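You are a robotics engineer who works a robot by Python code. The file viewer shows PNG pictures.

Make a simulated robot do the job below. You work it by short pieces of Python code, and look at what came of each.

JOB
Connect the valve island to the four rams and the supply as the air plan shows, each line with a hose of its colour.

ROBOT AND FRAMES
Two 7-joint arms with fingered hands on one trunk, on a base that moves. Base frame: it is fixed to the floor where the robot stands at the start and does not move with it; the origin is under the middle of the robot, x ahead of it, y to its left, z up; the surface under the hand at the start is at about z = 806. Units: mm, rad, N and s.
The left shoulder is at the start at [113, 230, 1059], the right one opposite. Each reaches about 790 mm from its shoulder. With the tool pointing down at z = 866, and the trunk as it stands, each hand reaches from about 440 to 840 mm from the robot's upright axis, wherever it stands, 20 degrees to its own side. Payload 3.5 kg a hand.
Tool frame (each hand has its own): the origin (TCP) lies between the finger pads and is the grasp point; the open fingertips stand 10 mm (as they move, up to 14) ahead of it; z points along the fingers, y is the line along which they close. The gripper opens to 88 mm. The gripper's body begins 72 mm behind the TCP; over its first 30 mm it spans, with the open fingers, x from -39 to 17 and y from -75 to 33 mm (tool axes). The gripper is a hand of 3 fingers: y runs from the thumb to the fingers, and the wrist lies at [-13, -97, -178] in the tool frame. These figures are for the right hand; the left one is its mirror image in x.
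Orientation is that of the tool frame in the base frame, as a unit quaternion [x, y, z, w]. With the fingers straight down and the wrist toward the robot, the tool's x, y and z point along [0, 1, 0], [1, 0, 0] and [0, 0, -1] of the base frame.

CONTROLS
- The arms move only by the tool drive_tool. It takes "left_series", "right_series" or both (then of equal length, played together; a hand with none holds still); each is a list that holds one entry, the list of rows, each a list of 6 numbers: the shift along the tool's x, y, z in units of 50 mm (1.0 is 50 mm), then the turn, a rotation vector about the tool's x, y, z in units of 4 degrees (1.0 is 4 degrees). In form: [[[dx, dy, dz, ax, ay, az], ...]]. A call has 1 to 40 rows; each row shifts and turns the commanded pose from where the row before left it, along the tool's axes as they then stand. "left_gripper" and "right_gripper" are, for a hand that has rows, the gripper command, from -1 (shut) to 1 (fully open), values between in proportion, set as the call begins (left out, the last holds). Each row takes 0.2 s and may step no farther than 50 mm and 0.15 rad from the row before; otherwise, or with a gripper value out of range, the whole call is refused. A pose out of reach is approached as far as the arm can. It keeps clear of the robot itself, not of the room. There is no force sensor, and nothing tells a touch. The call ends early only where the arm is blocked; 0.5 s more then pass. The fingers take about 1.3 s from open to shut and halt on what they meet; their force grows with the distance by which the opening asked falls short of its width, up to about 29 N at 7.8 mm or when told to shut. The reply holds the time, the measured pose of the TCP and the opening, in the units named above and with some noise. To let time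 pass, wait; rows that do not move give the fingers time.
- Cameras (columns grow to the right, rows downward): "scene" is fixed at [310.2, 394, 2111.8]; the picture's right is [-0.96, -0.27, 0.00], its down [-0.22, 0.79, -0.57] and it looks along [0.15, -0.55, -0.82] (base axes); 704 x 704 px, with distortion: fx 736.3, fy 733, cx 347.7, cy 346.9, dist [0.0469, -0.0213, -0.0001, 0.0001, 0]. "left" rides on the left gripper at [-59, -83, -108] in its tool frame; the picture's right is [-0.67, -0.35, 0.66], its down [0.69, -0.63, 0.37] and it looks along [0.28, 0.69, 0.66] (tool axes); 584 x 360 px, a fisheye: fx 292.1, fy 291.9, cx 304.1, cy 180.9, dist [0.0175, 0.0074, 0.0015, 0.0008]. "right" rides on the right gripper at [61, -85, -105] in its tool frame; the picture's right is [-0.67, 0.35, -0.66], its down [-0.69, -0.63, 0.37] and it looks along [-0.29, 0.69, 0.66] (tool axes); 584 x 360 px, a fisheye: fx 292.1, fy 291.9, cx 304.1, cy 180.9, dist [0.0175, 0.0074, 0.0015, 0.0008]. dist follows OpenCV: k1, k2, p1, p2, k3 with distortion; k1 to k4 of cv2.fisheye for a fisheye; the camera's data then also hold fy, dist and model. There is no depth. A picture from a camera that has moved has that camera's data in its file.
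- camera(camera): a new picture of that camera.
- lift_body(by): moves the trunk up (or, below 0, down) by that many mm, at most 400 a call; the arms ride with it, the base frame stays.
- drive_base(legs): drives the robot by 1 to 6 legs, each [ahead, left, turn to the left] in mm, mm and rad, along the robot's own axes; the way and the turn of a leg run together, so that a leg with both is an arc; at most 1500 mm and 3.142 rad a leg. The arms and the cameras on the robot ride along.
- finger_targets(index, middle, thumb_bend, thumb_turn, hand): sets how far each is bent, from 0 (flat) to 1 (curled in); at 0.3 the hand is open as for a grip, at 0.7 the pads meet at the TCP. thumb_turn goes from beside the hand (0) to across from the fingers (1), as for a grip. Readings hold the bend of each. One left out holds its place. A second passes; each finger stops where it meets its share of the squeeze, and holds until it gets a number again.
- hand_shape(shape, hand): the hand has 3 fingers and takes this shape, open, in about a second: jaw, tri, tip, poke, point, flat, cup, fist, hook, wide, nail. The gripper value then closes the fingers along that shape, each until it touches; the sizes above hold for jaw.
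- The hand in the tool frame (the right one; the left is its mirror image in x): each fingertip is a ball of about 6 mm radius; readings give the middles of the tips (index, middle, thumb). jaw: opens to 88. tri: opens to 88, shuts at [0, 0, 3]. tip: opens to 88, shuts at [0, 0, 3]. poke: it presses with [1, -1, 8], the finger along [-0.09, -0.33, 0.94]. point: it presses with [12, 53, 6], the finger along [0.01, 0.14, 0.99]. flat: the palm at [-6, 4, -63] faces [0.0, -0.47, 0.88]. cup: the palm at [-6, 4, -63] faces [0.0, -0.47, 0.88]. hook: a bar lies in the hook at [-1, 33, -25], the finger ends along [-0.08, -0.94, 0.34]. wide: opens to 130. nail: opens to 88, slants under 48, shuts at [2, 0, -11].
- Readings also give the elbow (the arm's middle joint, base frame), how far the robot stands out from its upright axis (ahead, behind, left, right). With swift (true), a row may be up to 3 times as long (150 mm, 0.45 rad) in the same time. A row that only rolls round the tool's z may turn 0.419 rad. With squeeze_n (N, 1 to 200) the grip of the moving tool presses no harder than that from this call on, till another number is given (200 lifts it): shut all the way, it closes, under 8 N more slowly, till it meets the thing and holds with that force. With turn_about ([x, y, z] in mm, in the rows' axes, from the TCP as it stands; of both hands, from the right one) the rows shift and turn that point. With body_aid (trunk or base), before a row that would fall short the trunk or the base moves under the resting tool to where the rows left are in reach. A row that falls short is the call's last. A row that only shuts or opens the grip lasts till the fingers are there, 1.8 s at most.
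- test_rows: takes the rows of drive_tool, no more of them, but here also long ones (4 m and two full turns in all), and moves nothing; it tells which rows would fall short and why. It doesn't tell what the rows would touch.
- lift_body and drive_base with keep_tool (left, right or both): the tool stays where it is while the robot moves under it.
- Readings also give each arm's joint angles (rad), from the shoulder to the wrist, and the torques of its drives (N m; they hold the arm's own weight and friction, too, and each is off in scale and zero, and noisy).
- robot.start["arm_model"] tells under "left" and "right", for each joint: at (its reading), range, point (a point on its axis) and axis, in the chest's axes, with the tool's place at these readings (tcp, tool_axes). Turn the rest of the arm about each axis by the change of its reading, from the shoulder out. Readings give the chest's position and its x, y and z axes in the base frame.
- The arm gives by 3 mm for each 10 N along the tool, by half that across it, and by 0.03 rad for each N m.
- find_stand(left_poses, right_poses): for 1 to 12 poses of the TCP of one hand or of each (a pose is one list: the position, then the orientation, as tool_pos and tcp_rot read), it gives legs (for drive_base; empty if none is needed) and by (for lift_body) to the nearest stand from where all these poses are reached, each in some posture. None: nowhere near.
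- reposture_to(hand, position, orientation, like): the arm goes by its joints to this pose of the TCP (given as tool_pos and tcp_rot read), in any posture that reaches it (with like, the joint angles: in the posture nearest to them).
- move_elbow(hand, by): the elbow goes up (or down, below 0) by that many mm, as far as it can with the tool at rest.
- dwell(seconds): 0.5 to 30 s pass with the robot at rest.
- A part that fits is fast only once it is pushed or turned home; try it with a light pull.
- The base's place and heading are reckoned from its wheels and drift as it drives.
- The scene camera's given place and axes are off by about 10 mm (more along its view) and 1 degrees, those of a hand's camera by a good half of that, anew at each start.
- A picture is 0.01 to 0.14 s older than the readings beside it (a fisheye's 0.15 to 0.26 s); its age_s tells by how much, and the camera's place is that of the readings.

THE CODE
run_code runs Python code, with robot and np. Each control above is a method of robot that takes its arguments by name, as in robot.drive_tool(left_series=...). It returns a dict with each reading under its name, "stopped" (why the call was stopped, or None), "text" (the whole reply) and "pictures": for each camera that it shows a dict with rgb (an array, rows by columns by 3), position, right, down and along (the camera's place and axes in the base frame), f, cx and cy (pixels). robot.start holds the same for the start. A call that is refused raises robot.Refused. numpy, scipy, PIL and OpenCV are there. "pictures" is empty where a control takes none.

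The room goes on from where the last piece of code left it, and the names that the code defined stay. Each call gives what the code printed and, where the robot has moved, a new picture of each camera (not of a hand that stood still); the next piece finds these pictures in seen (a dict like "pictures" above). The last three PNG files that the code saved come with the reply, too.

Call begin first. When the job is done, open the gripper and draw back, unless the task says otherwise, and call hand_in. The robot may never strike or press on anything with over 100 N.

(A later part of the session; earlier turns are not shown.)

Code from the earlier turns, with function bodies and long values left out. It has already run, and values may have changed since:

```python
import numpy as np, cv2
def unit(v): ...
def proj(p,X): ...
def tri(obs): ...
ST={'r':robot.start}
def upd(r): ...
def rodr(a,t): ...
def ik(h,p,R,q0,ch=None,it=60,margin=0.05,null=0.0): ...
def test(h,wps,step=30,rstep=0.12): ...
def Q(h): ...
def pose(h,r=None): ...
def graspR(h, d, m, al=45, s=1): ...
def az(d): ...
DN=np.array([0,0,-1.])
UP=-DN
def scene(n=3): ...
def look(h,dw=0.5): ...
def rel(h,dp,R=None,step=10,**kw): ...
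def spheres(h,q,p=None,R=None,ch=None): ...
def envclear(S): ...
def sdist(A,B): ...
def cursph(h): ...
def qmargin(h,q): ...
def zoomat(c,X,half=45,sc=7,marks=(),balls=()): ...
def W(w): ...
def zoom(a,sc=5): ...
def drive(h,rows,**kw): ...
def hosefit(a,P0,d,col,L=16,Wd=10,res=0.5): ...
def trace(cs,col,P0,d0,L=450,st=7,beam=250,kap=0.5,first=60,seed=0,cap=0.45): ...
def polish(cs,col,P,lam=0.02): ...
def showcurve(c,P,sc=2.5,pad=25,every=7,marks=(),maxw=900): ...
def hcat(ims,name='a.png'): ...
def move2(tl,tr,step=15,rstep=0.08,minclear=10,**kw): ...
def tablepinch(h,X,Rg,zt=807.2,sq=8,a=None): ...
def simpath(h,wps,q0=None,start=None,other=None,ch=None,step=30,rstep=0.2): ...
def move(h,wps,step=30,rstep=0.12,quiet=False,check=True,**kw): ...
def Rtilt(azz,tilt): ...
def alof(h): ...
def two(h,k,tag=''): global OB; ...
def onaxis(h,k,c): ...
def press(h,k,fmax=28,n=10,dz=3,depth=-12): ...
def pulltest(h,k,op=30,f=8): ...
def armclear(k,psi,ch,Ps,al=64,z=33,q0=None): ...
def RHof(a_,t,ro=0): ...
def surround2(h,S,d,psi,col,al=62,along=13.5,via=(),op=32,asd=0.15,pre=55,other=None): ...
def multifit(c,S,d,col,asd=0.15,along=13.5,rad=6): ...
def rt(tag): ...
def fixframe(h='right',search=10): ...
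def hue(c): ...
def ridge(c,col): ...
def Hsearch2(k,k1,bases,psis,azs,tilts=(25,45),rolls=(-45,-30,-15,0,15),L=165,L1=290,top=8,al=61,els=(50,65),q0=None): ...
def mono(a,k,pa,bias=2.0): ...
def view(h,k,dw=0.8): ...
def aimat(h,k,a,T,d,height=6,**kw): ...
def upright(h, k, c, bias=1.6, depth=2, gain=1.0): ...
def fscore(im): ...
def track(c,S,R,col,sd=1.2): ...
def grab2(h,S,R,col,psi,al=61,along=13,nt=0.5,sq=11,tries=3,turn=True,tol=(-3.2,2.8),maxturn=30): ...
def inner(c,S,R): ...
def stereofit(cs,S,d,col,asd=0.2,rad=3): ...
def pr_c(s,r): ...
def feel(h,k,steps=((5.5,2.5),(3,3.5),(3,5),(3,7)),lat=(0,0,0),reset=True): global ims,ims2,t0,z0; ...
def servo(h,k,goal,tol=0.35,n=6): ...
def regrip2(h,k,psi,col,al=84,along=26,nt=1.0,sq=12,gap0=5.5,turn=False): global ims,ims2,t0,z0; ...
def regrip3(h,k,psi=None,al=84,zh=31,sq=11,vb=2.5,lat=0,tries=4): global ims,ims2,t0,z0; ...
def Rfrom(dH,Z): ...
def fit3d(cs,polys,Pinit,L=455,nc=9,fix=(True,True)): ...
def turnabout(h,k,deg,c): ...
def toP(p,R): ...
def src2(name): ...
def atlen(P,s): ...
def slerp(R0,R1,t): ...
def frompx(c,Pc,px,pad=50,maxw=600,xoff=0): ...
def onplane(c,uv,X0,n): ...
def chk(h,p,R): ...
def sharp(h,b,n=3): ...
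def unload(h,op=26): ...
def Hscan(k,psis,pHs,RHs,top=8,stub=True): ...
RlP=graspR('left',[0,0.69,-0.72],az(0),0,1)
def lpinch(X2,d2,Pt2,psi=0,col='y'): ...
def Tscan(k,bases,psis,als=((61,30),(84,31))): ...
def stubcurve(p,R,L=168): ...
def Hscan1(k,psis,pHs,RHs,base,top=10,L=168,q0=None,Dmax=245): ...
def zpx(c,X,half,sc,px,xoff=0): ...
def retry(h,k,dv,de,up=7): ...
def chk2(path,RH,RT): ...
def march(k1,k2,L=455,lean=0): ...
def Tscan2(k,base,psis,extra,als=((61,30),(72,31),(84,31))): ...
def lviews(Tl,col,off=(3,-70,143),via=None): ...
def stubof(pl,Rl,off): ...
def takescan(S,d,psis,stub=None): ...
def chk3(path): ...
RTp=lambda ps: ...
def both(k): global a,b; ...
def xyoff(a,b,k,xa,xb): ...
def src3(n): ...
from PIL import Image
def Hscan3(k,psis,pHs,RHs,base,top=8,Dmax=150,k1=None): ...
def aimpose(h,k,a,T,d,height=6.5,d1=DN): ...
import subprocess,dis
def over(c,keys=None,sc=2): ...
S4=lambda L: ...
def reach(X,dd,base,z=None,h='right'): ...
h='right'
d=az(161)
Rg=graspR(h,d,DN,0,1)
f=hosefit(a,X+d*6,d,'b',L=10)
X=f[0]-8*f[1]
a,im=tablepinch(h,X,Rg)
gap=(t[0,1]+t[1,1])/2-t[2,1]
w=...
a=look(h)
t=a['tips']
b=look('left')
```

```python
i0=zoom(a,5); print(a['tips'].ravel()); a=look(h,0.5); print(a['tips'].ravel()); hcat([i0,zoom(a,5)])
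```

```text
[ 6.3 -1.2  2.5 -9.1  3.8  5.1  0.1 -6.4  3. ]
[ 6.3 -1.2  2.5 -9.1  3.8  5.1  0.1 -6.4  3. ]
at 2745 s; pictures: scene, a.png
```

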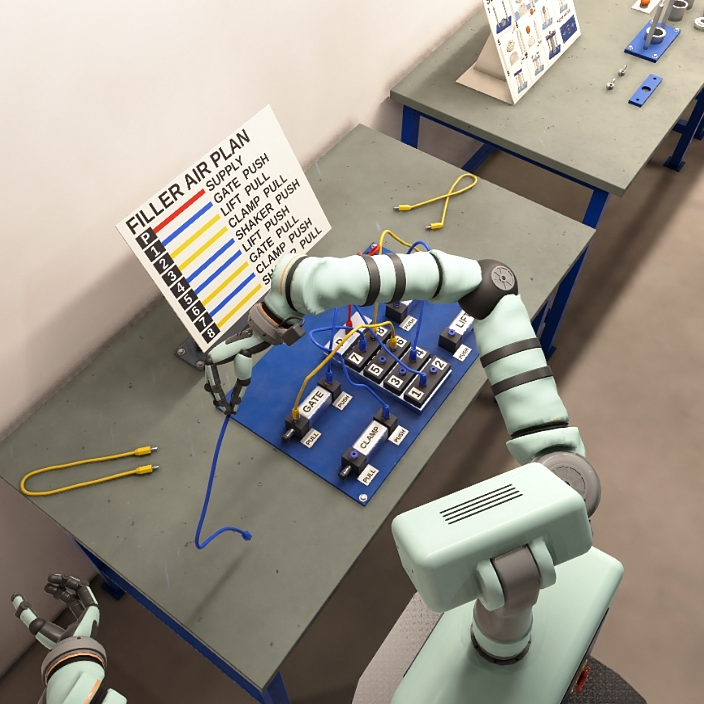

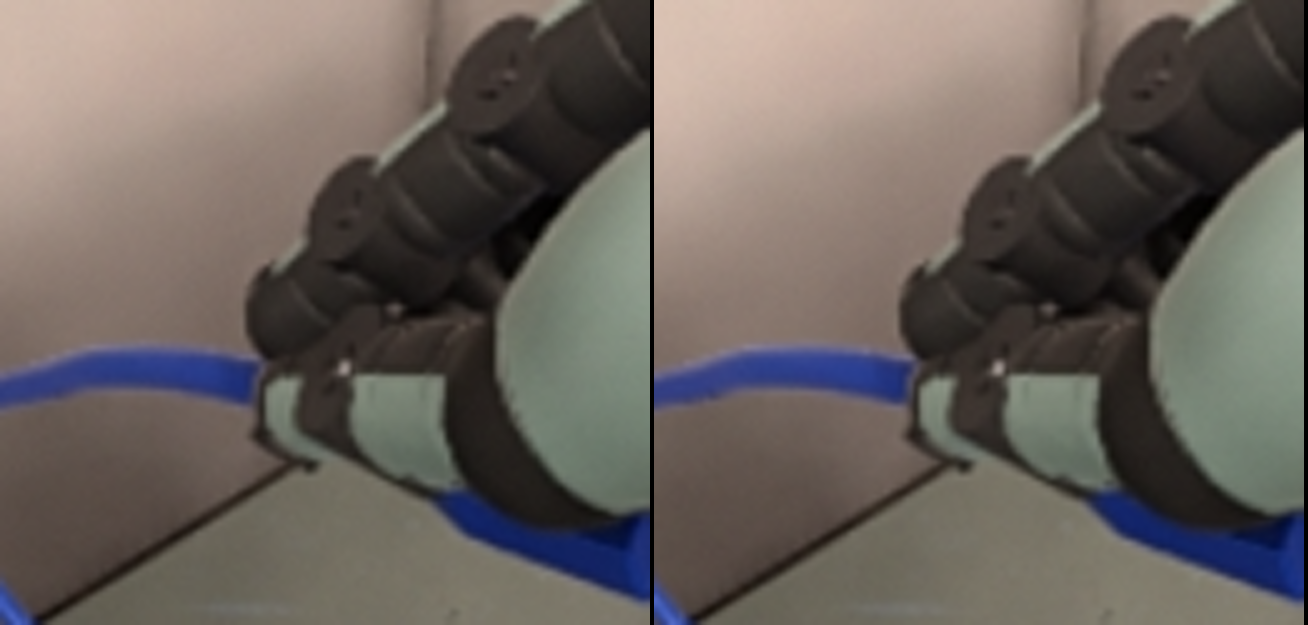

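```python
s=scene(2)
Va,e=tri([(a,(187,244)),(s,(197,545))]); print(Va,e)
Tl,e=tri([(a,(261,347)),(s,(243,533.5)),(b,(214,5))]); print(Tl,e)
print(unit(Tl-Va),np.linalg.norm(Tl-Va),np.linalg.norm(Va-pose('right')[0]))
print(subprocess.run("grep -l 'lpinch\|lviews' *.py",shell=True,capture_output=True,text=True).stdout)
dis.dis(lviews)
```

```text
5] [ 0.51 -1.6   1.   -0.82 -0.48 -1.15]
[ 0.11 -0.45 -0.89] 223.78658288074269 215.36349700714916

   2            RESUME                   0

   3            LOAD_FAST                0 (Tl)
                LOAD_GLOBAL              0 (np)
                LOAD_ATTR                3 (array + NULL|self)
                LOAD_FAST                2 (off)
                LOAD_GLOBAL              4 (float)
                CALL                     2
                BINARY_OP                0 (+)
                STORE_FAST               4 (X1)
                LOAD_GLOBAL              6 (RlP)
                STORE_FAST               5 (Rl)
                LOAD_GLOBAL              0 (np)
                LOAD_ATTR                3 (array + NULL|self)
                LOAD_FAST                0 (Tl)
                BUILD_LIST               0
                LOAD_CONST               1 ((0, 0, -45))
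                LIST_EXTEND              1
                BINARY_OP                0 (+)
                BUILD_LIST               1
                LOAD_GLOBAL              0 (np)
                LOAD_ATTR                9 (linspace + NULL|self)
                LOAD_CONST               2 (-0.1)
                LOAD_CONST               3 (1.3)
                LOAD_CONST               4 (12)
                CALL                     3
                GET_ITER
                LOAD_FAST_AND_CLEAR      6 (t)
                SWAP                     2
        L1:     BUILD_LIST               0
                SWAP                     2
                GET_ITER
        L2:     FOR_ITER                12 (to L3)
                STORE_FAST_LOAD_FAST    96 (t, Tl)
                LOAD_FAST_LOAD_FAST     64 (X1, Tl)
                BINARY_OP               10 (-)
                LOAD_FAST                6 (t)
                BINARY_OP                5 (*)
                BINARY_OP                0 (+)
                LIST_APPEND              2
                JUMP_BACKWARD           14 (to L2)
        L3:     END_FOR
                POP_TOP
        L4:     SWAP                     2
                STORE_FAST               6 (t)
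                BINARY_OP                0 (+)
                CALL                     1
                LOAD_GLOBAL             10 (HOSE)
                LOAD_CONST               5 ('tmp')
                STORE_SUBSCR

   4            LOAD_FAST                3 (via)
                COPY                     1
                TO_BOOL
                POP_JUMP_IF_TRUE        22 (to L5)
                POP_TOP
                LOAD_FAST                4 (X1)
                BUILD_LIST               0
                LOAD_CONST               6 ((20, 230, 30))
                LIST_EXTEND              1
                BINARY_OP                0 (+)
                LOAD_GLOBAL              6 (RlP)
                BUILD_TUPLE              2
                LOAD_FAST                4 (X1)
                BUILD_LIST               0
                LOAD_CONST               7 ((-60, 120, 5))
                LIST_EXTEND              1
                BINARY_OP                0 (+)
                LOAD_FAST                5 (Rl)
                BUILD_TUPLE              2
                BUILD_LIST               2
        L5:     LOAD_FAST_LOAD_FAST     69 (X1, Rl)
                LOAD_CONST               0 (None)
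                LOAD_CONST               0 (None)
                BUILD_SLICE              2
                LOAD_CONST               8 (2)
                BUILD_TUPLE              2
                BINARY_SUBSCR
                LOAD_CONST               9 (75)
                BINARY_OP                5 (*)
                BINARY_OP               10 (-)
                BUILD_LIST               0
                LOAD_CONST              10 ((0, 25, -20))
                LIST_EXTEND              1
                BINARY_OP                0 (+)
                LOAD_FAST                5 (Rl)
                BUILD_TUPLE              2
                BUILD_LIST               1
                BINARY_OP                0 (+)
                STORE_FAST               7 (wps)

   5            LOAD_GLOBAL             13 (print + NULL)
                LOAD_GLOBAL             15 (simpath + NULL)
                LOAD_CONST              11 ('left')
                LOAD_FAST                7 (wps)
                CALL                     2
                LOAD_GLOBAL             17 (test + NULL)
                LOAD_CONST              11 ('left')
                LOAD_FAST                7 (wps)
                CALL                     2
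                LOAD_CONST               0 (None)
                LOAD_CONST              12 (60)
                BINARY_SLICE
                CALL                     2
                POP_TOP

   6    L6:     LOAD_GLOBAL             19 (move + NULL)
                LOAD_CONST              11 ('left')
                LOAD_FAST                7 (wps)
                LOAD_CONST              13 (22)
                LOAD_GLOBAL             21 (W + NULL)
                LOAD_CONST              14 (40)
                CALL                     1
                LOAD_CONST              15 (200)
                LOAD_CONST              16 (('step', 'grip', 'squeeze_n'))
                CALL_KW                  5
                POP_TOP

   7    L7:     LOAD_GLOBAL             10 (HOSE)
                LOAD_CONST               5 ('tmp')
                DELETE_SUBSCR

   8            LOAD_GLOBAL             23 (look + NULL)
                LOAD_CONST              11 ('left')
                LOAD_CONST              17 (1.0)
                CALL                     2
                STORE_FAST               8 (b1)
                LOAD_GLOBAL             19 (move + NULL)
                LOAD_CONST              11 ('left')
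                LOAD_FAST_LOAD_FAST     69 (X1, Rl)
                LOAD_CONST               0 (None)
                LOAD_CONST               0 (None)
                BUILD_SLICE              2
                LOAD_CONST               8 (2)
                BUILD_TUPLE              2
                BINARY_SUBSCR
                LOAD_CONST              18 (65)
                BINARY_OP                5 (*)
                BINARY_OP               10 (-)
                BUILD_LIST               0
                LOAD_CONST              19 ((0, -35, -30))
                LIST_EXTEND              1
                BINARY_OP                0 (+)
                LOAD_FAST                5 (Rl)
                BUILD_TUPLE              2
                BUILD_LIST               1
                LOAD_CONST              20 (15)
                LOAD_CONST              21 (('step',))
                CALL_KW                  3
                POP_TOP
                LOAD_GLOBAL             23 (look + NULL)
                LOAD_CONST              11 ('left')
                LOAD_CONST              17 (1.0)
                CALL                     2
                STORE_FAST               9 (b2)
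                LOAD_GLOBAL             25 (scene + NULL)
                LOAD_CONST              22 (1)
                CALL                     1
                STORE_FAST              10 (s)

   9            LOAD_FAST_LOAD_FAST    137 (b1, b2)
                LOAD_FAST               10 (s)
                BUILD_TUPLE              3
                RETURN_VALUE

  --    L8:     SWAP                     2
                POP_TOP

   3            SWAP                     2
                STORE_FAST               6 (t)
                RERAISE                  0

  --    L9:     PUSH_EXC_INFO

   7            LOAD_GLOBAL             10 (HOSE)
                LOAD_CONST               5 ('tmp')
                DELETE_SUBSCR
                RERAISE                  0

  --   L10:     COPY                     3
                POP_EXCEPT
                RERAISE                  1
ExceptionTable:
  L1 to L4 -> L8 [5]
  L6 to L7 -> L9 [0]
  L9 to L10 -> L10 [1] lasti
at 2745 s; pictures: none, as the robot has not moved
```

```python
print(Va,Tl,pose('right')[0])
fn=lpinch.__code__; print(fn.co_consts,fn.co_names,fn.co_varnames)
```

```text
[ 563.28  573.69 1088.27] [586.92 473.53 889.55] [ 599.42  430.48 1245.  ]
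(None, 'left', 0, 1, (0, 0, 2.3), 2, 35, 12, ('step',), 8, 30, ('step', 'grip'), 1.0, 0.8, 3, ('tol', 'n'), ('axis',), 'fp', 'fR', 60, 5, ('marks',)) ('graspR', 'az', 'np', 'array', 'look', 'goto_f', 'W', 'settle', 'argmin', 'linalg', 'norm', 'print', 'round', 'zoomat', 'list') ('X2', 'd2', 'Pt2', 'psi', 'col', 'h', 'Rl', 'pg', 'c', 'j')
at 2745 s; pictures: none, as the robot has not moved
```

```python
d2=unit(Tl-Va); X2=Tl-168*d2; print(X2,d2)
for psi in (-20,0,20,40):
    Rl=graspR('left',d2,az(psi),0,1); q,e,er=ik('left',X2,Rl,Q('left'),it=100,null=0.2); S_=spheres('left',q,X2,Rl)
    print(psi,'e %.1f %.3f m %.2f other %.0f env %.0f'%(e,er,qmargin('left',q),sdist(S_,cursph('right')),envclear(S_).min()),q.round(2))
    print('  ',simpath('left',[(X2+[-40,200,90],slerp(RlP,Rl,0.4)),(X2-Rl[:,2]*80+[0,60,10],Rl),(X2-Rl[:,2]*70,Rl),(X2,Rl)]))
```

```text
[ 569.17  548.72 1038.73] [ 0.11 -0.45 -0.89]
-20 e 0.0 0.000 m 0.36 other 201 env 91 [ 0.11  0.05 -0.11  2.15  1.83 -0.75 -2.41]
   {'err': 1.15, 'margin': 0.03, 'env': 74.97, 'other': 201.26, 'hose': 335.55, 'q': array([ 0.1 , -0.01, -0.08,  2.15,  1.82, -0.82, -2.39])}
0 e 0.0 0.000 m 0.23 other 192 env 103 [ 0.08  0.13 -0.36  2.29  0.54 -0.32 -1.45]
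   {'err': 132.29, 'margin': 0.03, 'env': 98.69, 'other': 192.19, 'hose': 327.5, 'q': array([-1.12,  2.54,  0.84,  2.4 , -0.46, -1.5 ,  1.72])}
20 e 0.0 0.000 m 0.19 other 184 env 119 [ 0.15  0.08 -0.55  2.32 -0.48 -0.69 -0.42]
   {'err': 182.25, 'margin': 0.03, 'env': 119.25, 'other': 184.36, 'hose': 321.34, 'q': array([-1.12,  2.54,  0.98,  2.48, -0.01, -1.61,  1.62])}
40 e 0.0 0.000 m 0.25 other 172 env 104 [ 0.4   0.1  -0.75  2.27 -0.58 -1.39  0.06]
   {'err': 225.86, 'margin': 0.03, 'env': 139.41, 'other': 167.08, 'hose': 306.88, 'q': array([-1.12,  2.54,  1.15,  2.48,  0.44, -1.7 ,  1.57])}
at 2745 s; pictures: none, as the robot has not moved
```

```python
for psi in (-25,-40,-55):
    Rl=graspR('left',d2,az(psi),0,1); q,e,er=ik('left',X2,Rl,Q('left'),it=100,null=0.2); S_=spheres('left',q,X2,Rl)
    print(psi,'e %.1f %.3f m %.2f other %.0f env %.0f'%(e,er,qmargin('left',q),sdist(S_,cursph('right')),envclear(S_).min()),q.round(2),Rl[:,2],Rl[:,1])
    w=[(X2+[30,200,90],slerp(RlP,Rl,0.5)),(X2-Rl[:,2]*80+[10,50,10],Rl),(X2-Rl[:,2]*60,Rl),(X2,Rl)]
    print('  ',simpath('left',w)); print('  ',test('left',w)[:200])
```

```text
-25 e 0.0 0.000 m 0.40 other 203 env 89 [ 0.13 -0.   -0.03  2.11  1.95 -0.94 -2.42] [ 0.91 -0.31  0.26] [-0.39 -0.84  0.38]
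   {'err': 0.0, 'margin': 0.21, 'env': 73.97, 'other': 203.35, 'hose': 336.26, 'q': array([ 0.13, -0.07,  0.01,  2.11,  1.93, -1.02, -2.38])}
   every row is in reach
left fingertips at the last pose, as now bent (base frame): [[611.0, 23.0, 1041.0], [613.0, 29.0, 1055.0], [644.0, 59.0, 1030.0]]
-40 e 0.0 0.000 m 0.34 other 207 env 79 [ 0.27 -0.06  0.14  1.94  2.25 -1.41 -2.35] [ 0.78 -0.51  0.35] [-0.61 -0.73  0.3 ]
   {'err': 0.0, 'margin': 0.3, 'env': 72.67, 'other': 206.88, 'hose': 339.11, 'q': array([ 0.27, -0.09,  0.16,  1.94,  2.24, -1.45, -2.33])}
   every row is in reach
left fingertips at the last pose, as now bent (base frame): [[606.0, 27.0, 1039.0], [608.0, 33.0, 1053.0], [647.0, 54.0, 1032.0]]
-55 e 0.0 0.000 m 0.32 other 211 env 65 [ 0.43 -0.02  0.23  1.72  2.54 -1.82 -2.25] [ 0.58 -0.69  0.42] [-0.8  -0.56  0.19]
   {'err': 10.22, 'margin': 0.03, 'env': 61.96, 'other': 211.44, 'hose': 342.97, 'q': array([ 0.44, -0.05,  0.26,  1.72,  2.53, -1.86, -2.22])}
   every row is in reach
left fingertips at the last pose, as now bent (base frame): [[603.0, 32.0, 1037.0], [604.0, 38.0, 1051.0], [650.0, 48.0, 1035.0]]
at 2745 s; pictures: scene
```

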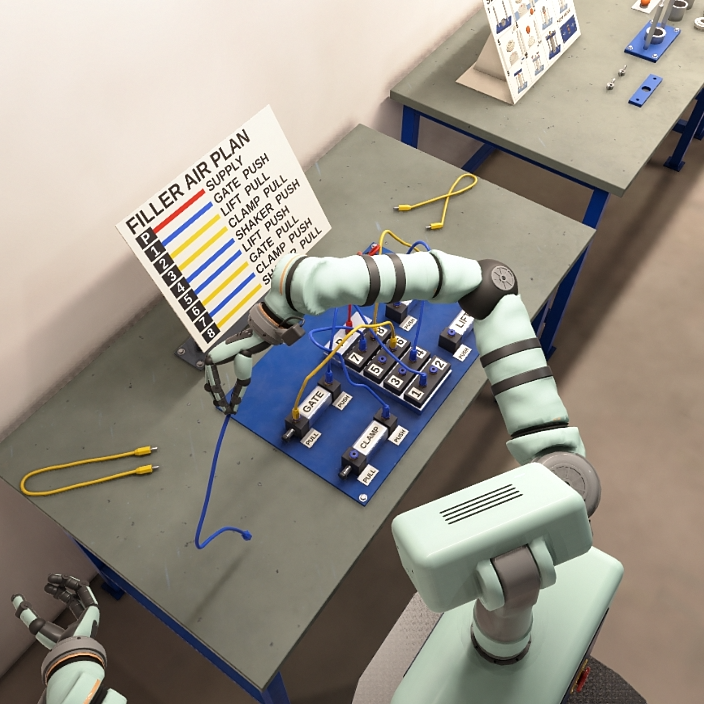

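```python
psiL=-35; Rl=graspR('left',d2,az(psiL),0,1)
w=[(X2+[30,200,90],slerp(RlP,Rl,0.5)),(X2-Rl[:,2]*90+[10,55,10],Rl)]
move('left',w,step=20,rstep=0.1,grip=W(40),squeeze_n=200); b1=look('left',1.0)
move('left',[(X2-Rl[:,2]*60+[-5,-5,-15],Rl)],step=12); b2=look('left',1.0); a=look('right'); s=scene(2); print(a['tips'].ravel())
Image.fromarray(np.vstack([cv2.resize(x['rgb'],None,fx=1.7,fy=1.7,interpolation=cv2.INTER_CUBIC) for x in (b1,b2)])).save('b.png')
for x in (b1,b2): print(proj(x,np.array([Tl,X2,Va]))*1.7)
```

```text
left at [ 504.39  646.   1018.8 ] err [ 0.24  2.04 -0.72] rot 0.2 w 39.1 margin 0.36
left at [ 515.36  569.98 1005.  ] err [ 1.21 -0.57  0.74] rot 0.1 w 39.1 margin 0.41
[ 6.3 -1.2  2.5 -9.1  3.8  5.1  0.1 -6.4  3. ]
[[883.03  98.18]
 [664.16 323.77]
 [586.36 394.84]]
[[899.28 159.22]
 [601.21 447.3 ]
 [511.37 517.15]]
at 2754 s; pictures: scene, left, b.png
```

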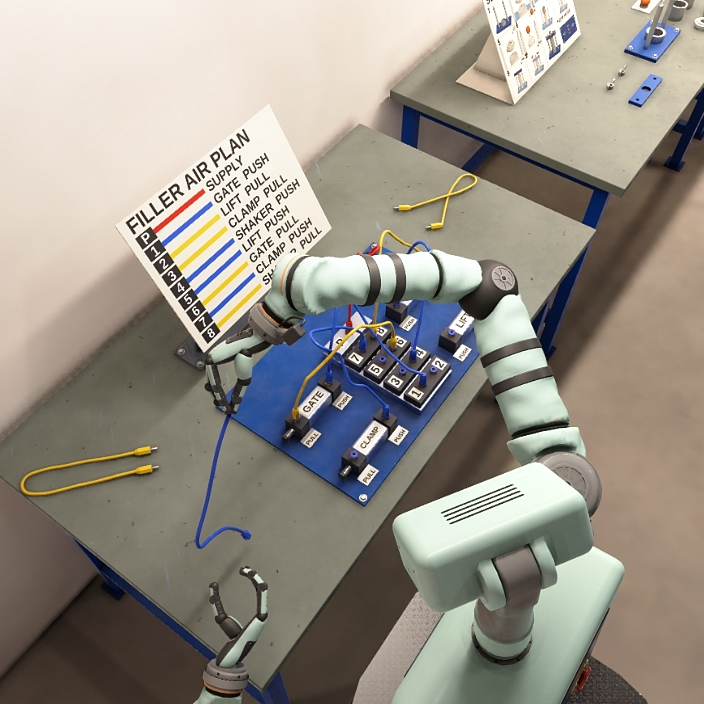

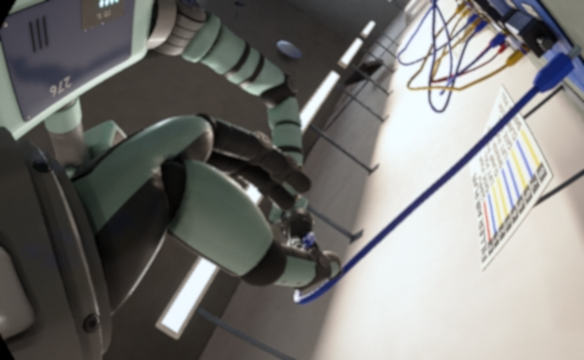

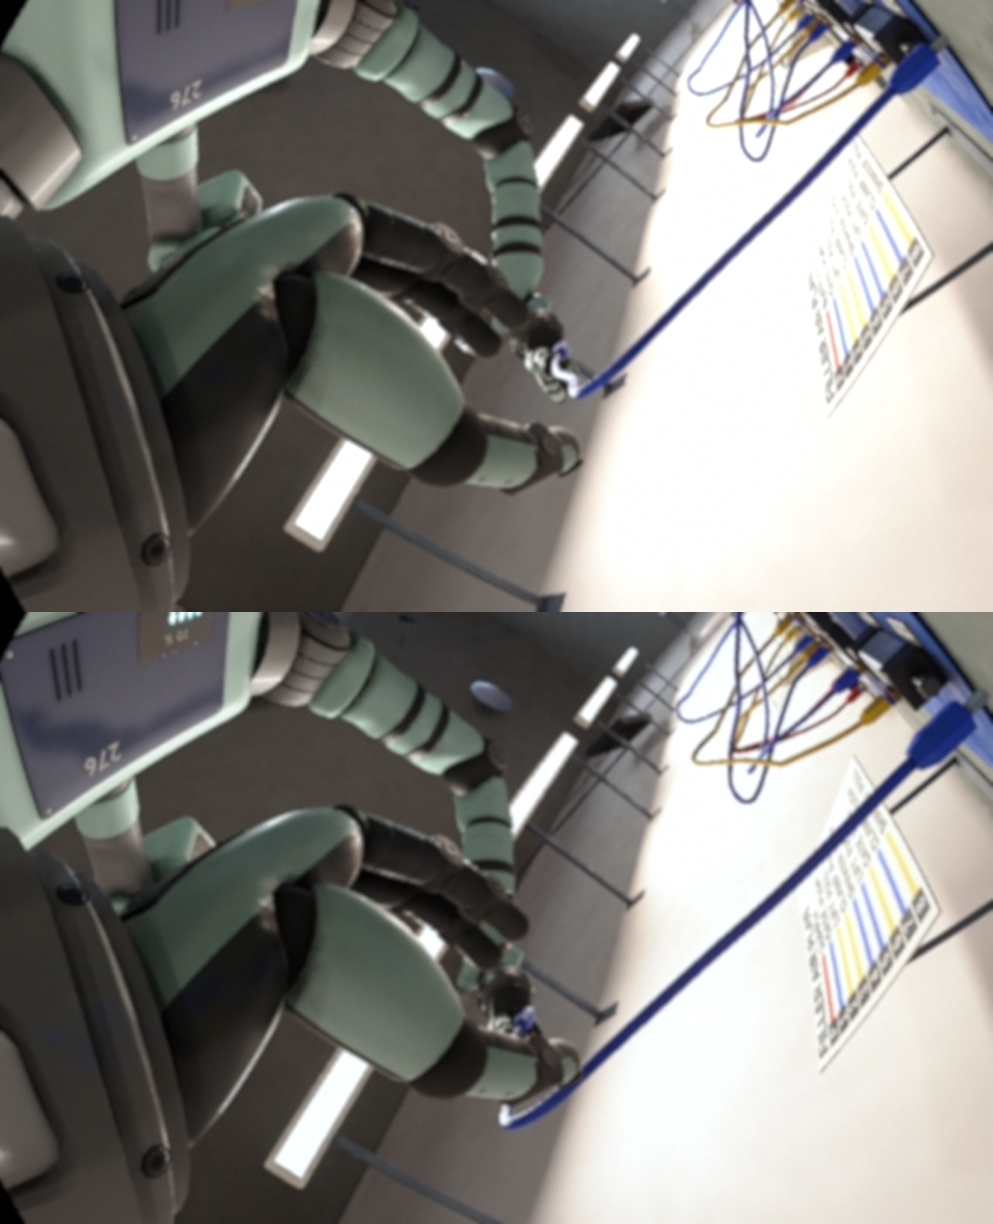

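```python
Tl,e=tri([(b1,np.array((893,88))/1.7-0.2),(b2,np.array((912,150))/1.7-0.2),(s,(243,533.5))]); print(Tl,e)
Va,e=tri([(b1,np.array((577,394))/1.7-0.2),(b2,np.array((508,512))/1.7-0.2),(s,(197,545))]); print(Va,e)
Pt=trace([b1,b2,s],'b',Tl,unit(Va-Tl),L=205); Pt=Pt[0] if isinstance(Pt,tuple) else Pt
Pt=polish([b1,b2,s],'b',Pt); print(np.asarray(Pt)[::4].round(1))
X2,d2=atlen(Pt[::-1],168); print(X2,d2,np.linalg.norm(X2-Tl))
hcat([cv2.resize(x,(int(x.shape[1]*500/x.shape[0]),500)) for x in [showcurve(c_,Pt,marks=[X2]) for c_ in (b1,b2,s)]])
```

```text
[587.16 473.45 882.69] [-0.12  1.38  0.36 -0.53  1.37  0.55]
[ 560.71  572.34 1091.32] [ 1.9  -0.57 -1.78  0.99  0.72 -0.92]
[[ 588.5  470.3  883.9]
 [ 586.4  479.   910.4]
 [ 585.6  487.   937.2]
 [ 583.6  496.3  963.4]
 [ 580.7  506.9  989.2]
 [ 577.1  520.3 1013.2]
 [ 572.5  536.7 1035.5]
 [ 567.3  556.2 1054.9]]
[ 572.46  536.85 1035.59] [ 0.18 -0.64 -0.75] 166.1744332096758
at 2754 s; pictures: a.png
```

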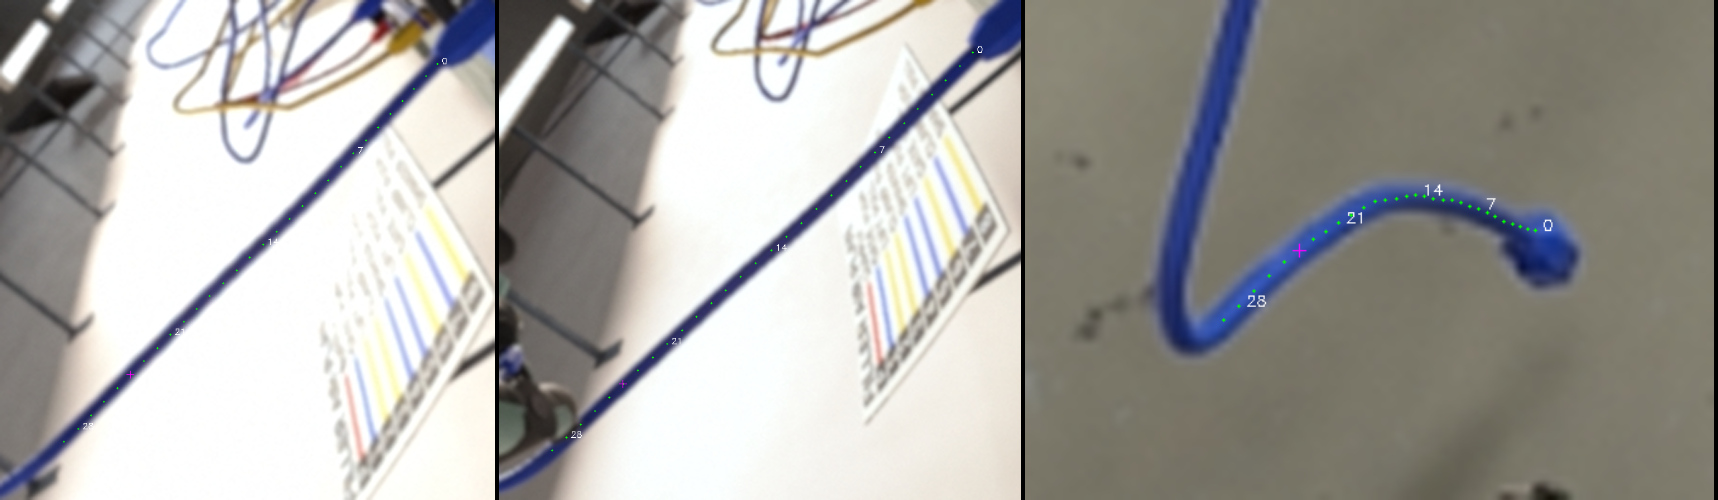

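```python
w=[(np.array([520,660,1020.]),Rl),(np.array([640,690,1040.]),rodr(UP,np.radians(-15))@Rl)]
print(simpath('left',w))
move('left',w,step=20,rstep=0.1); b3=look('left',1.0)
Pt2=polish([b1,b2,b3],'b',Pt); print(np.asarray(Pt2)[::4].round(1))
X2,d2=atlen(Pt2[::-1],168); print(X2,d2,np.linalg.norm(X2-Tl))
hcat([cv2.resize(x,(int(x.shape[1]*450/x.shape[0]),450)) for x in [showcurve(c_,Pt2,marks=[X2]) for c_ in (b2,b3,s)]])
```

```text
{'err': 0.0, 'margin': 0.12, 'env': 69.58, 'other': 266.15, 'hose': 389.27, 'q': array([ 0.61,  0.22,  0.5 ,  1.38,  2.74, -2.  , -2.02])}
left at [ 638.98  689.74 1038.4 ] err [-1.02 -0.26 -1.6 ] rot 0.5 w 39.1 margin 0.03
[[ 589.   469.5  884.4]
 [ 586.   479.8  910.2]
 [ 585.3  487.5  937. ]
 [ 583.3  497.   963.2]
 [ 580.3  507.5  988.9]
 [ 576.2  521.7 1012.1]
 [ 571.3  538.7 1033.5]
 [ 566.3  557.8 1052.9]]
[ 571.21  539.2  1034.08] [ 0.18 -0.65 -0.74] 165.82145086261022
at 2758 s; pictures: scene, left, a.png
```

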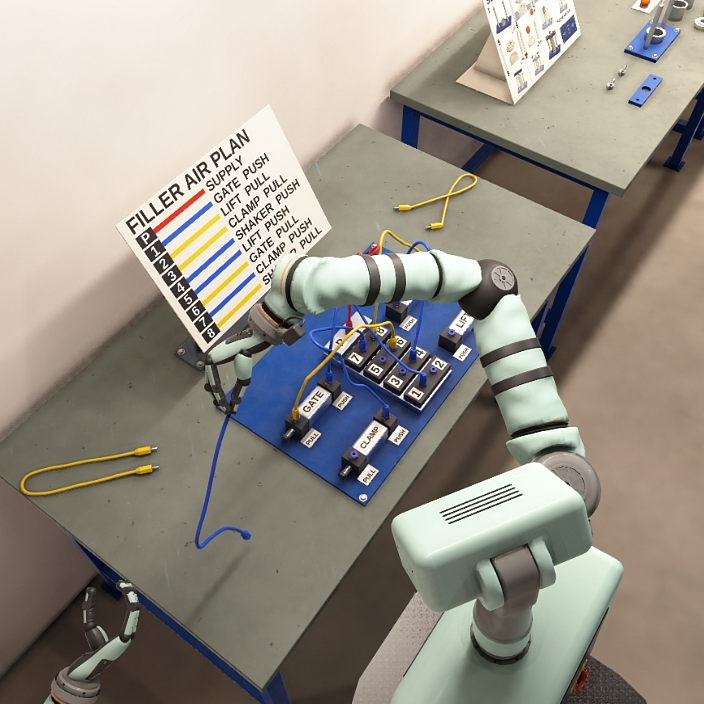

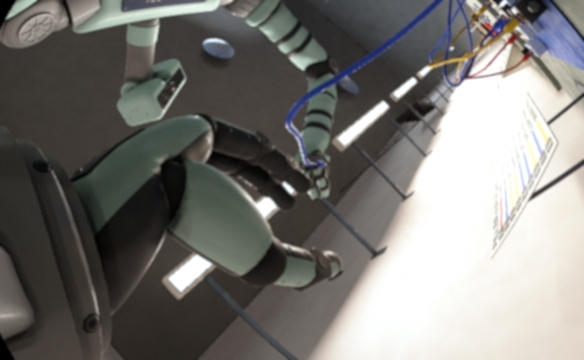

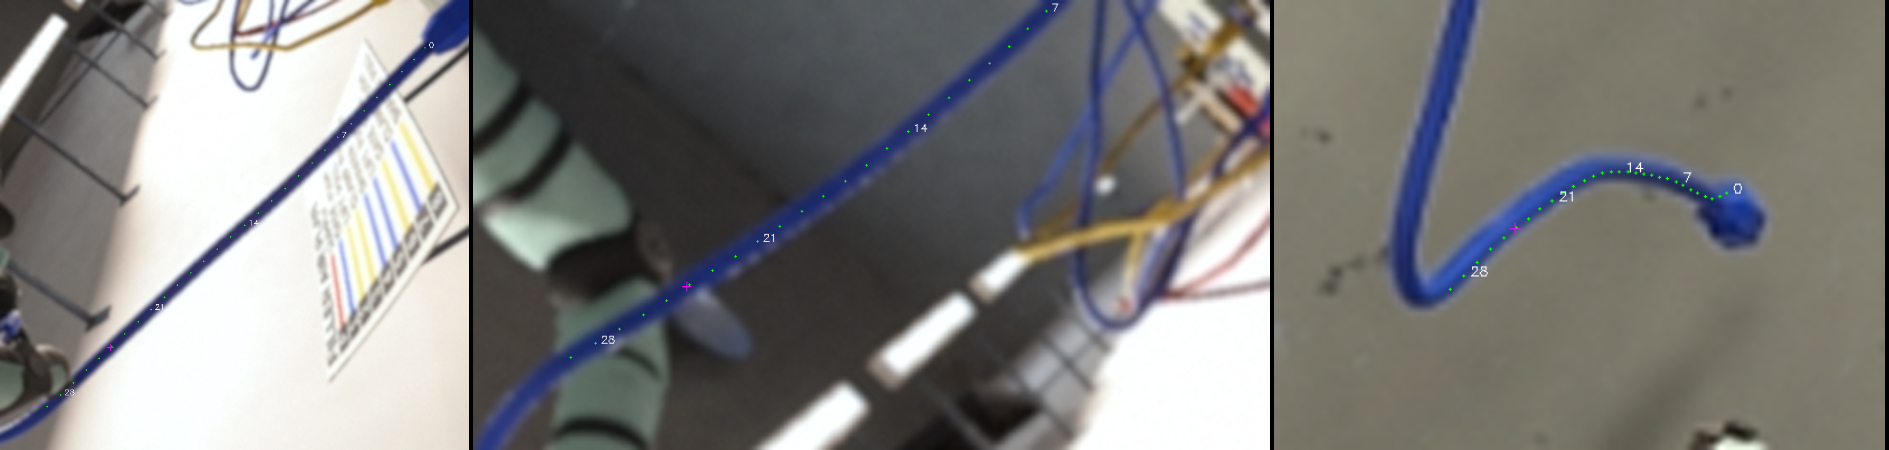

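```python
X2=np.array([571.6,538.4,1034.6]); d2=unit(np.array([0.18,-0.63,-0.76])); psiL=-30; Rl2=graspR('left',d2,az(psiL),0,1)
w=[(np.array([540,660,1020.]),Rl),(X2-Rl2[:,2]*62+[0,10,0],Rl2)]
print(simpath('left',w+[(X2,Rl2)]),Rl2[:,2])
move('left',w,step=20,rstep=0.1)
r_=lpinch(X2,d2,Pt2,psiL,'b')
print(type(r_))
```

```text
{'err': 0.0, 'margin': 0.09, 'env': 39.11, 'other': 200.68, 'hose': 328.19, 'q': array([ 0.12, -0.25,  0.05,  1.95,  2.22, -1.14, -2.66])} [ 0.89 -0.23  0.4 ]
left at [ 516.71  561.73 1012.5 ] err [ 0.   -1.09  2.85] rot 0.4 w 39.1 margin 0.21
left at [ 538.83  547.21 1018.7 ] err [ 0.05  0.45 -1.53] rot 0.4 w 39.1 margin 0.13
left at [ 569.63  538.88 1034.8 ] err [-1.34  0.05  1.73] rot 0.4 w 30.4 margin 0.12
[[-22.   -0.6   1.5]
 [-15.1  -0.4   1.7]
 [ -8.1  -0.3   1.7]
 [ -1.2  -0.3   1.7]
 [  5.7  -0.4   1.8]
 [ 12.6  -0.8   1.6]]
<class 'numpy.ndarray'>
at 2768 s; pictures: scene, left
```

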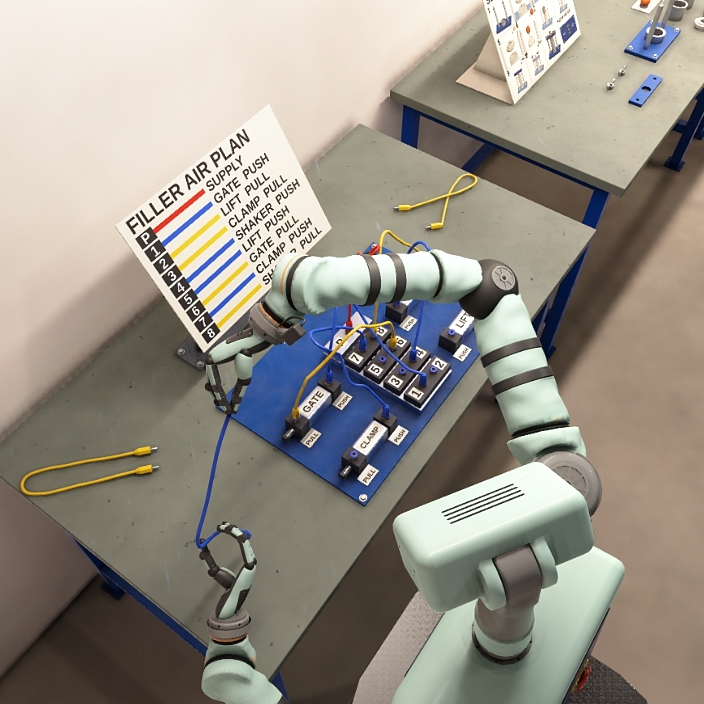

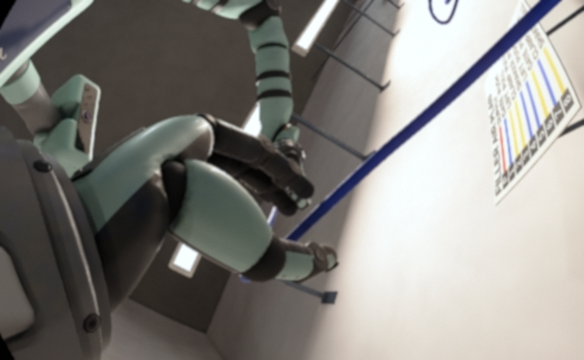

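```python
c=look('left'); print(c['tips'].ravel()); Image.fromarray(zoomat(c,X2,60,7,marks=list(Pt2[18:29]))).save('a.png')
```

```text
[ -8.5  20.8   2.9   7.   20.8   3.9  -0.6 -21.8   3. ]
at 2768 s; pictures: scene, a.png
```

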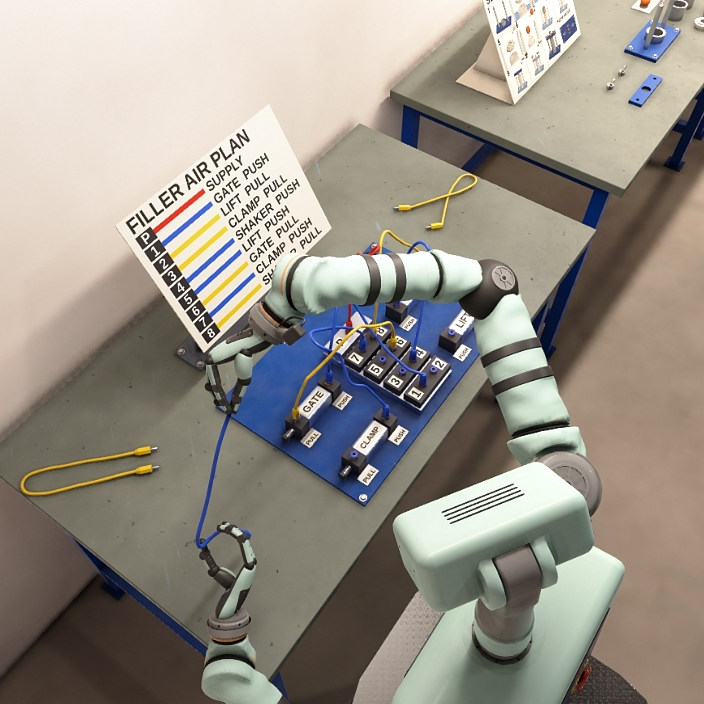

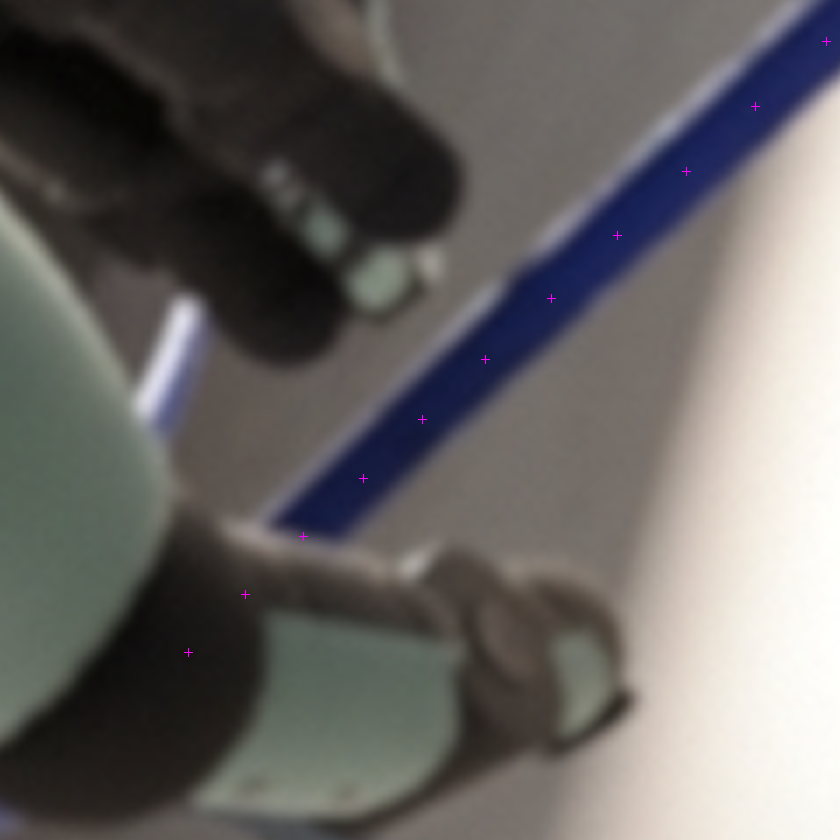

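```python
drive('left',[[0]*6],grip=-1,squeeze_n=8); c=look('left',0.8); t=c['tips']; print(t.ravel(),'gap',(t[0,1]+t[1,1])/2-t[2,1]); a=look('right'); print(a['tips'].ravel())
Image.fromarray(zoom(c,5)).save('a.png')
pl,Rl=pose('left'); pr,Rr=pose('right'); print(pl,pr,Q('left'))
```

```text
[ -8.    1.7   4.1   8.1   2.7   5.8  -0.2 -11.3   4.6] gap 13.5
[ 6.3 -1.2  2.5 -9.1  3.8  5.1  0.4 -5.7  3.3]
[ 570.82  539.43 1033.9 ] [ 599.53  431.06 1244.5 ] [ 0.11 -0.02 -0.12  1.97  2.4  -0.88 -2.89]
at 2771 s; pictures: scene, left, a.png
```

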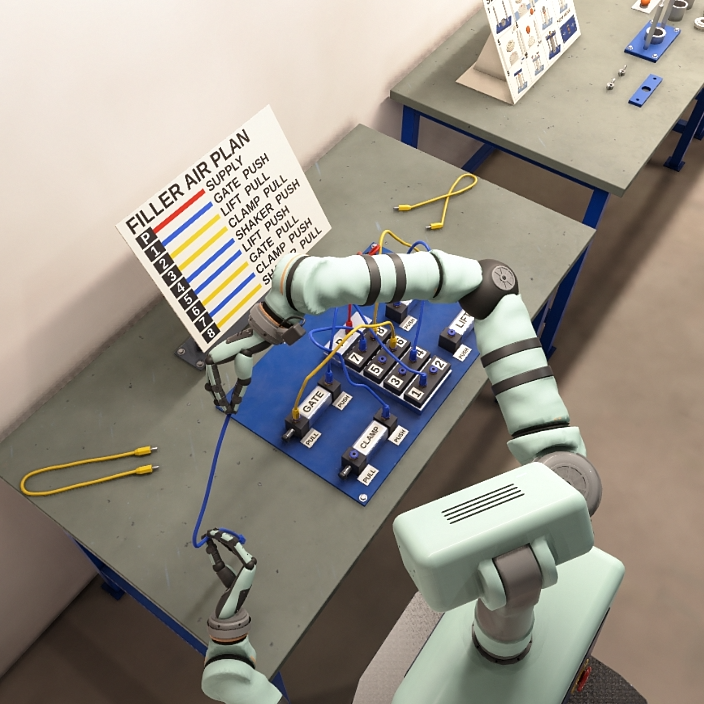

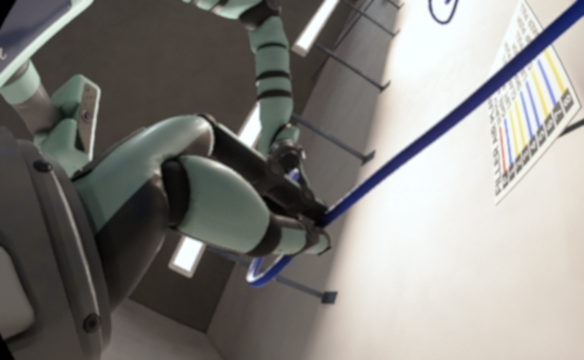

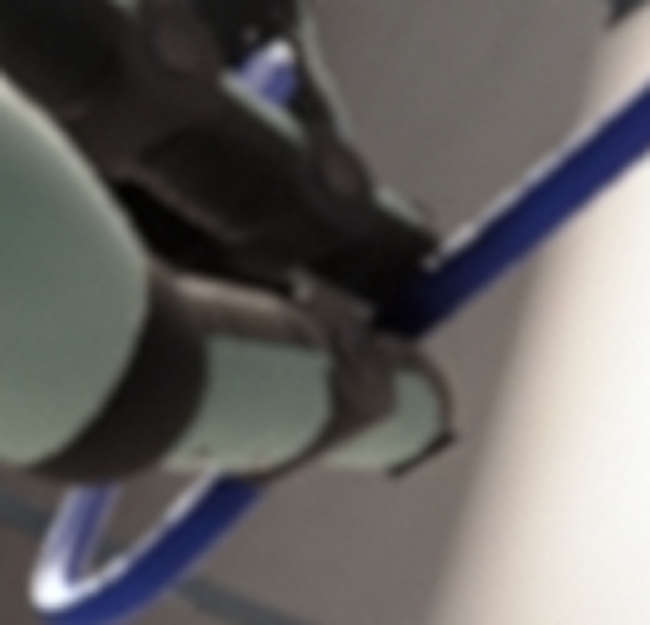

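```python
RHf=RHof(170,32,0)
path=[((585,540,1100),slerp(Rl,RHf,0.3),(610,385,1250),Rtilt(108,25)),((600,550,1160),slerp(Rl,RHf,0.65),(620,360,1215),Rtilt(95,5)),((605,555,1195),RHf,(625,370,1140),Rtilt(90,-20))]
chk3(path); print(simpath('left',[(np.array(w[0],float),w[1]) for w in path])); print(test('left',[(np.array(w[0],float),w[1]) for w in path])[:200])
print([ (j['range']) for j in robot.start['arm_model']['left']['joints']] if 'joints' in robot.start['arm_model']['left'] else robot.start['arm_model']['left'].keys())
```

```text
[ 585.  540. 1100.] [ 610.  385. 1250.] e 0 0 m 0.23 0.63 other 171 (344, '6') (251, '6') D 228 stub 202
[ 600.  550. 1160.] [ 620.  360. 1215.] e 0 0 m 0.32 0.77 other 147 (372, '6') (255, '7') D 203 stub 187
[ 605.  555. 1195.] [ 625.  370. 1140.] e 0 0 m 0.69 0.76 other 30 (391, '6') (223, '6') D 190 stub 84
{'err': 0.01, 'margin': 0.2, 'env': 94.43, 'other': 65.98, 'hose': 333.14, 'q': array([ 1.45,  0.9 , -0.49,  1.79,  2.16, -1.71, -0.22])}
every row is in reach
left fingertips at the last pose, as now bent (base frame): [[654.0, 38.0, 1187.0], [666.0, 29.0, 1194.0], [666.0, 46.0, 1192.0]]
dict_keys(['at', 'range', 'point', 'axis', 'slides', 'tcp', 'tool_axes'])
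at 2771 s; pictures: scene
```

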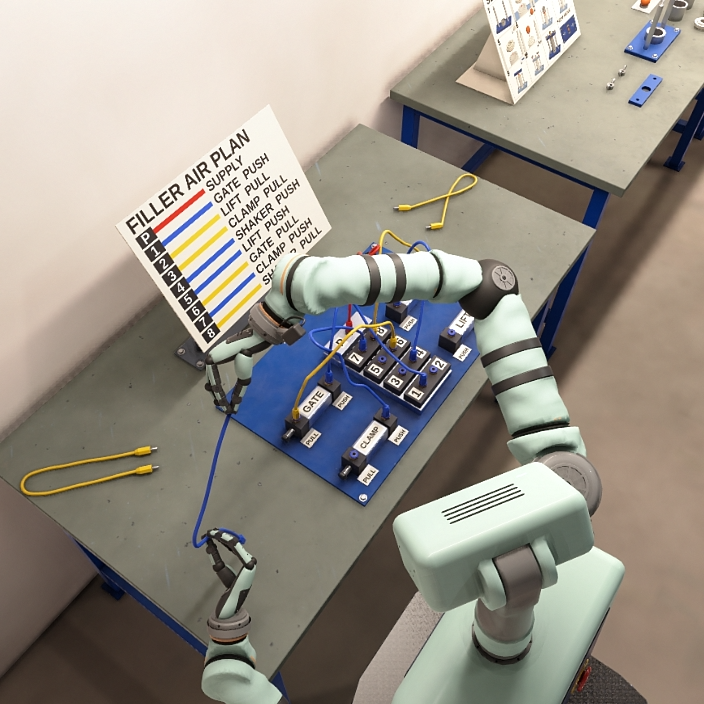

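```python
path[2]=((605,555,1195),RHf,(628,355,1145),Rtilt(90,0)); chk3(path[2:])
for w in path:
    move2((np.array(w[0],float),w[1]),(np.array(w[2],float),w[3]),step=10,rstep=0.05)
    tl=ST['r']['left_tips'] if 'left_tips' in ST['r'] else None
c=look('left'); a=look('right'); t=c['tips']; print(t.ravel(),'gap',(t[0,1]+t[1,1])/2-t[2,1],a['tips'].ravel())
```

```text
[ 605.  555. 1195.] [ 628.  355. 1145.] e 0 0 m 0.69 0.67 other 77 (391, '6') (212, '7') D 204 stub 138
move2 clear 171 68 [-0.96  0.59 -1.6 ] [-0.21  1.34  1.2 ]
move2 clear 147 159 [0.3  1.09 2.  ] [-0.17 -0.23 -0.7 ]
move2 clear 77 238 [ 1.45 -1.21 -0.6 ] [ 1.08 -2.04 -0.1 ]
[ -6.9   4.3   4.    6.5   1.4   4.8  -0.9 -10.    4.5] gap 12.85 [ 6.9  0.3  2.3 -5.9  4.9  6.5  1.6 -6.3  3.1]
at 2782 s; pictures: scene, right, left
```

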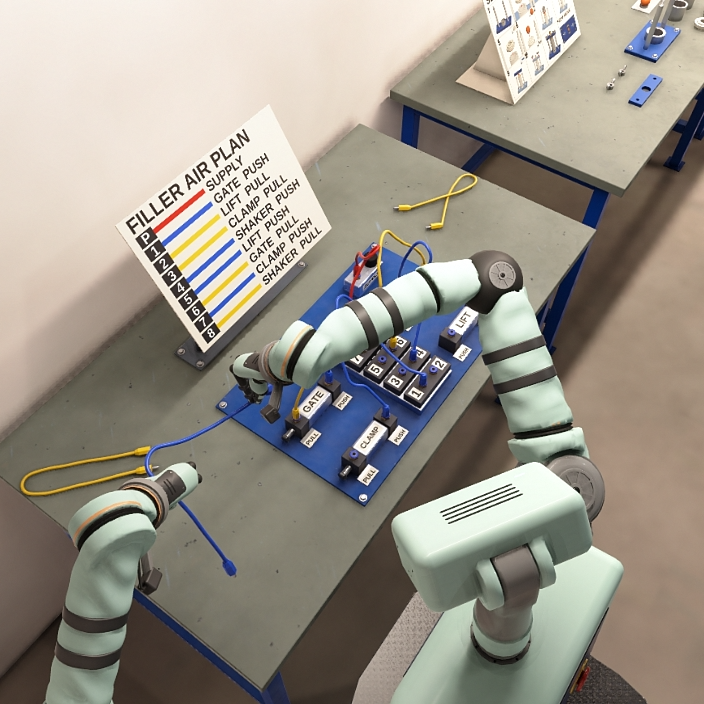

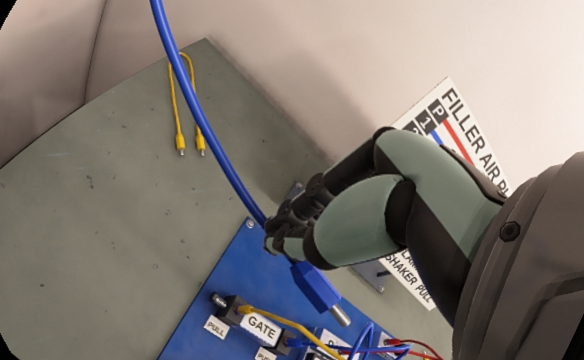

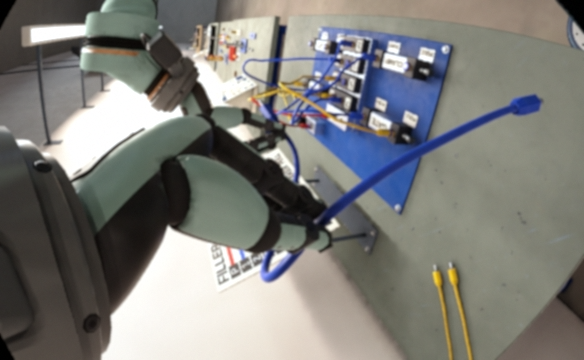

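```python
drive('right',[[0]*6]*3,grip=W(34),squeeze_n=200)
rel('right',[10,-20,70],step=15); upd(robot.dwell(seconds=3))
c=look('left'); t=c['tips']; print(t.ravel(),'gap',(t[0,1]+t[1,1])/2-t[2,1]); a=look('right')
```

```text
right at [ 638.37  333.9  1215.7 ] err [ 0.6  -0.28  2.3 ] rot 0.0 w 34.1 margin 0.73
[ -6.9   4.3   4.    6.5   1.4   4.8  -0.9 -10.    4.5] gap 12.85
at 2790 s; pictures: scene, right
```

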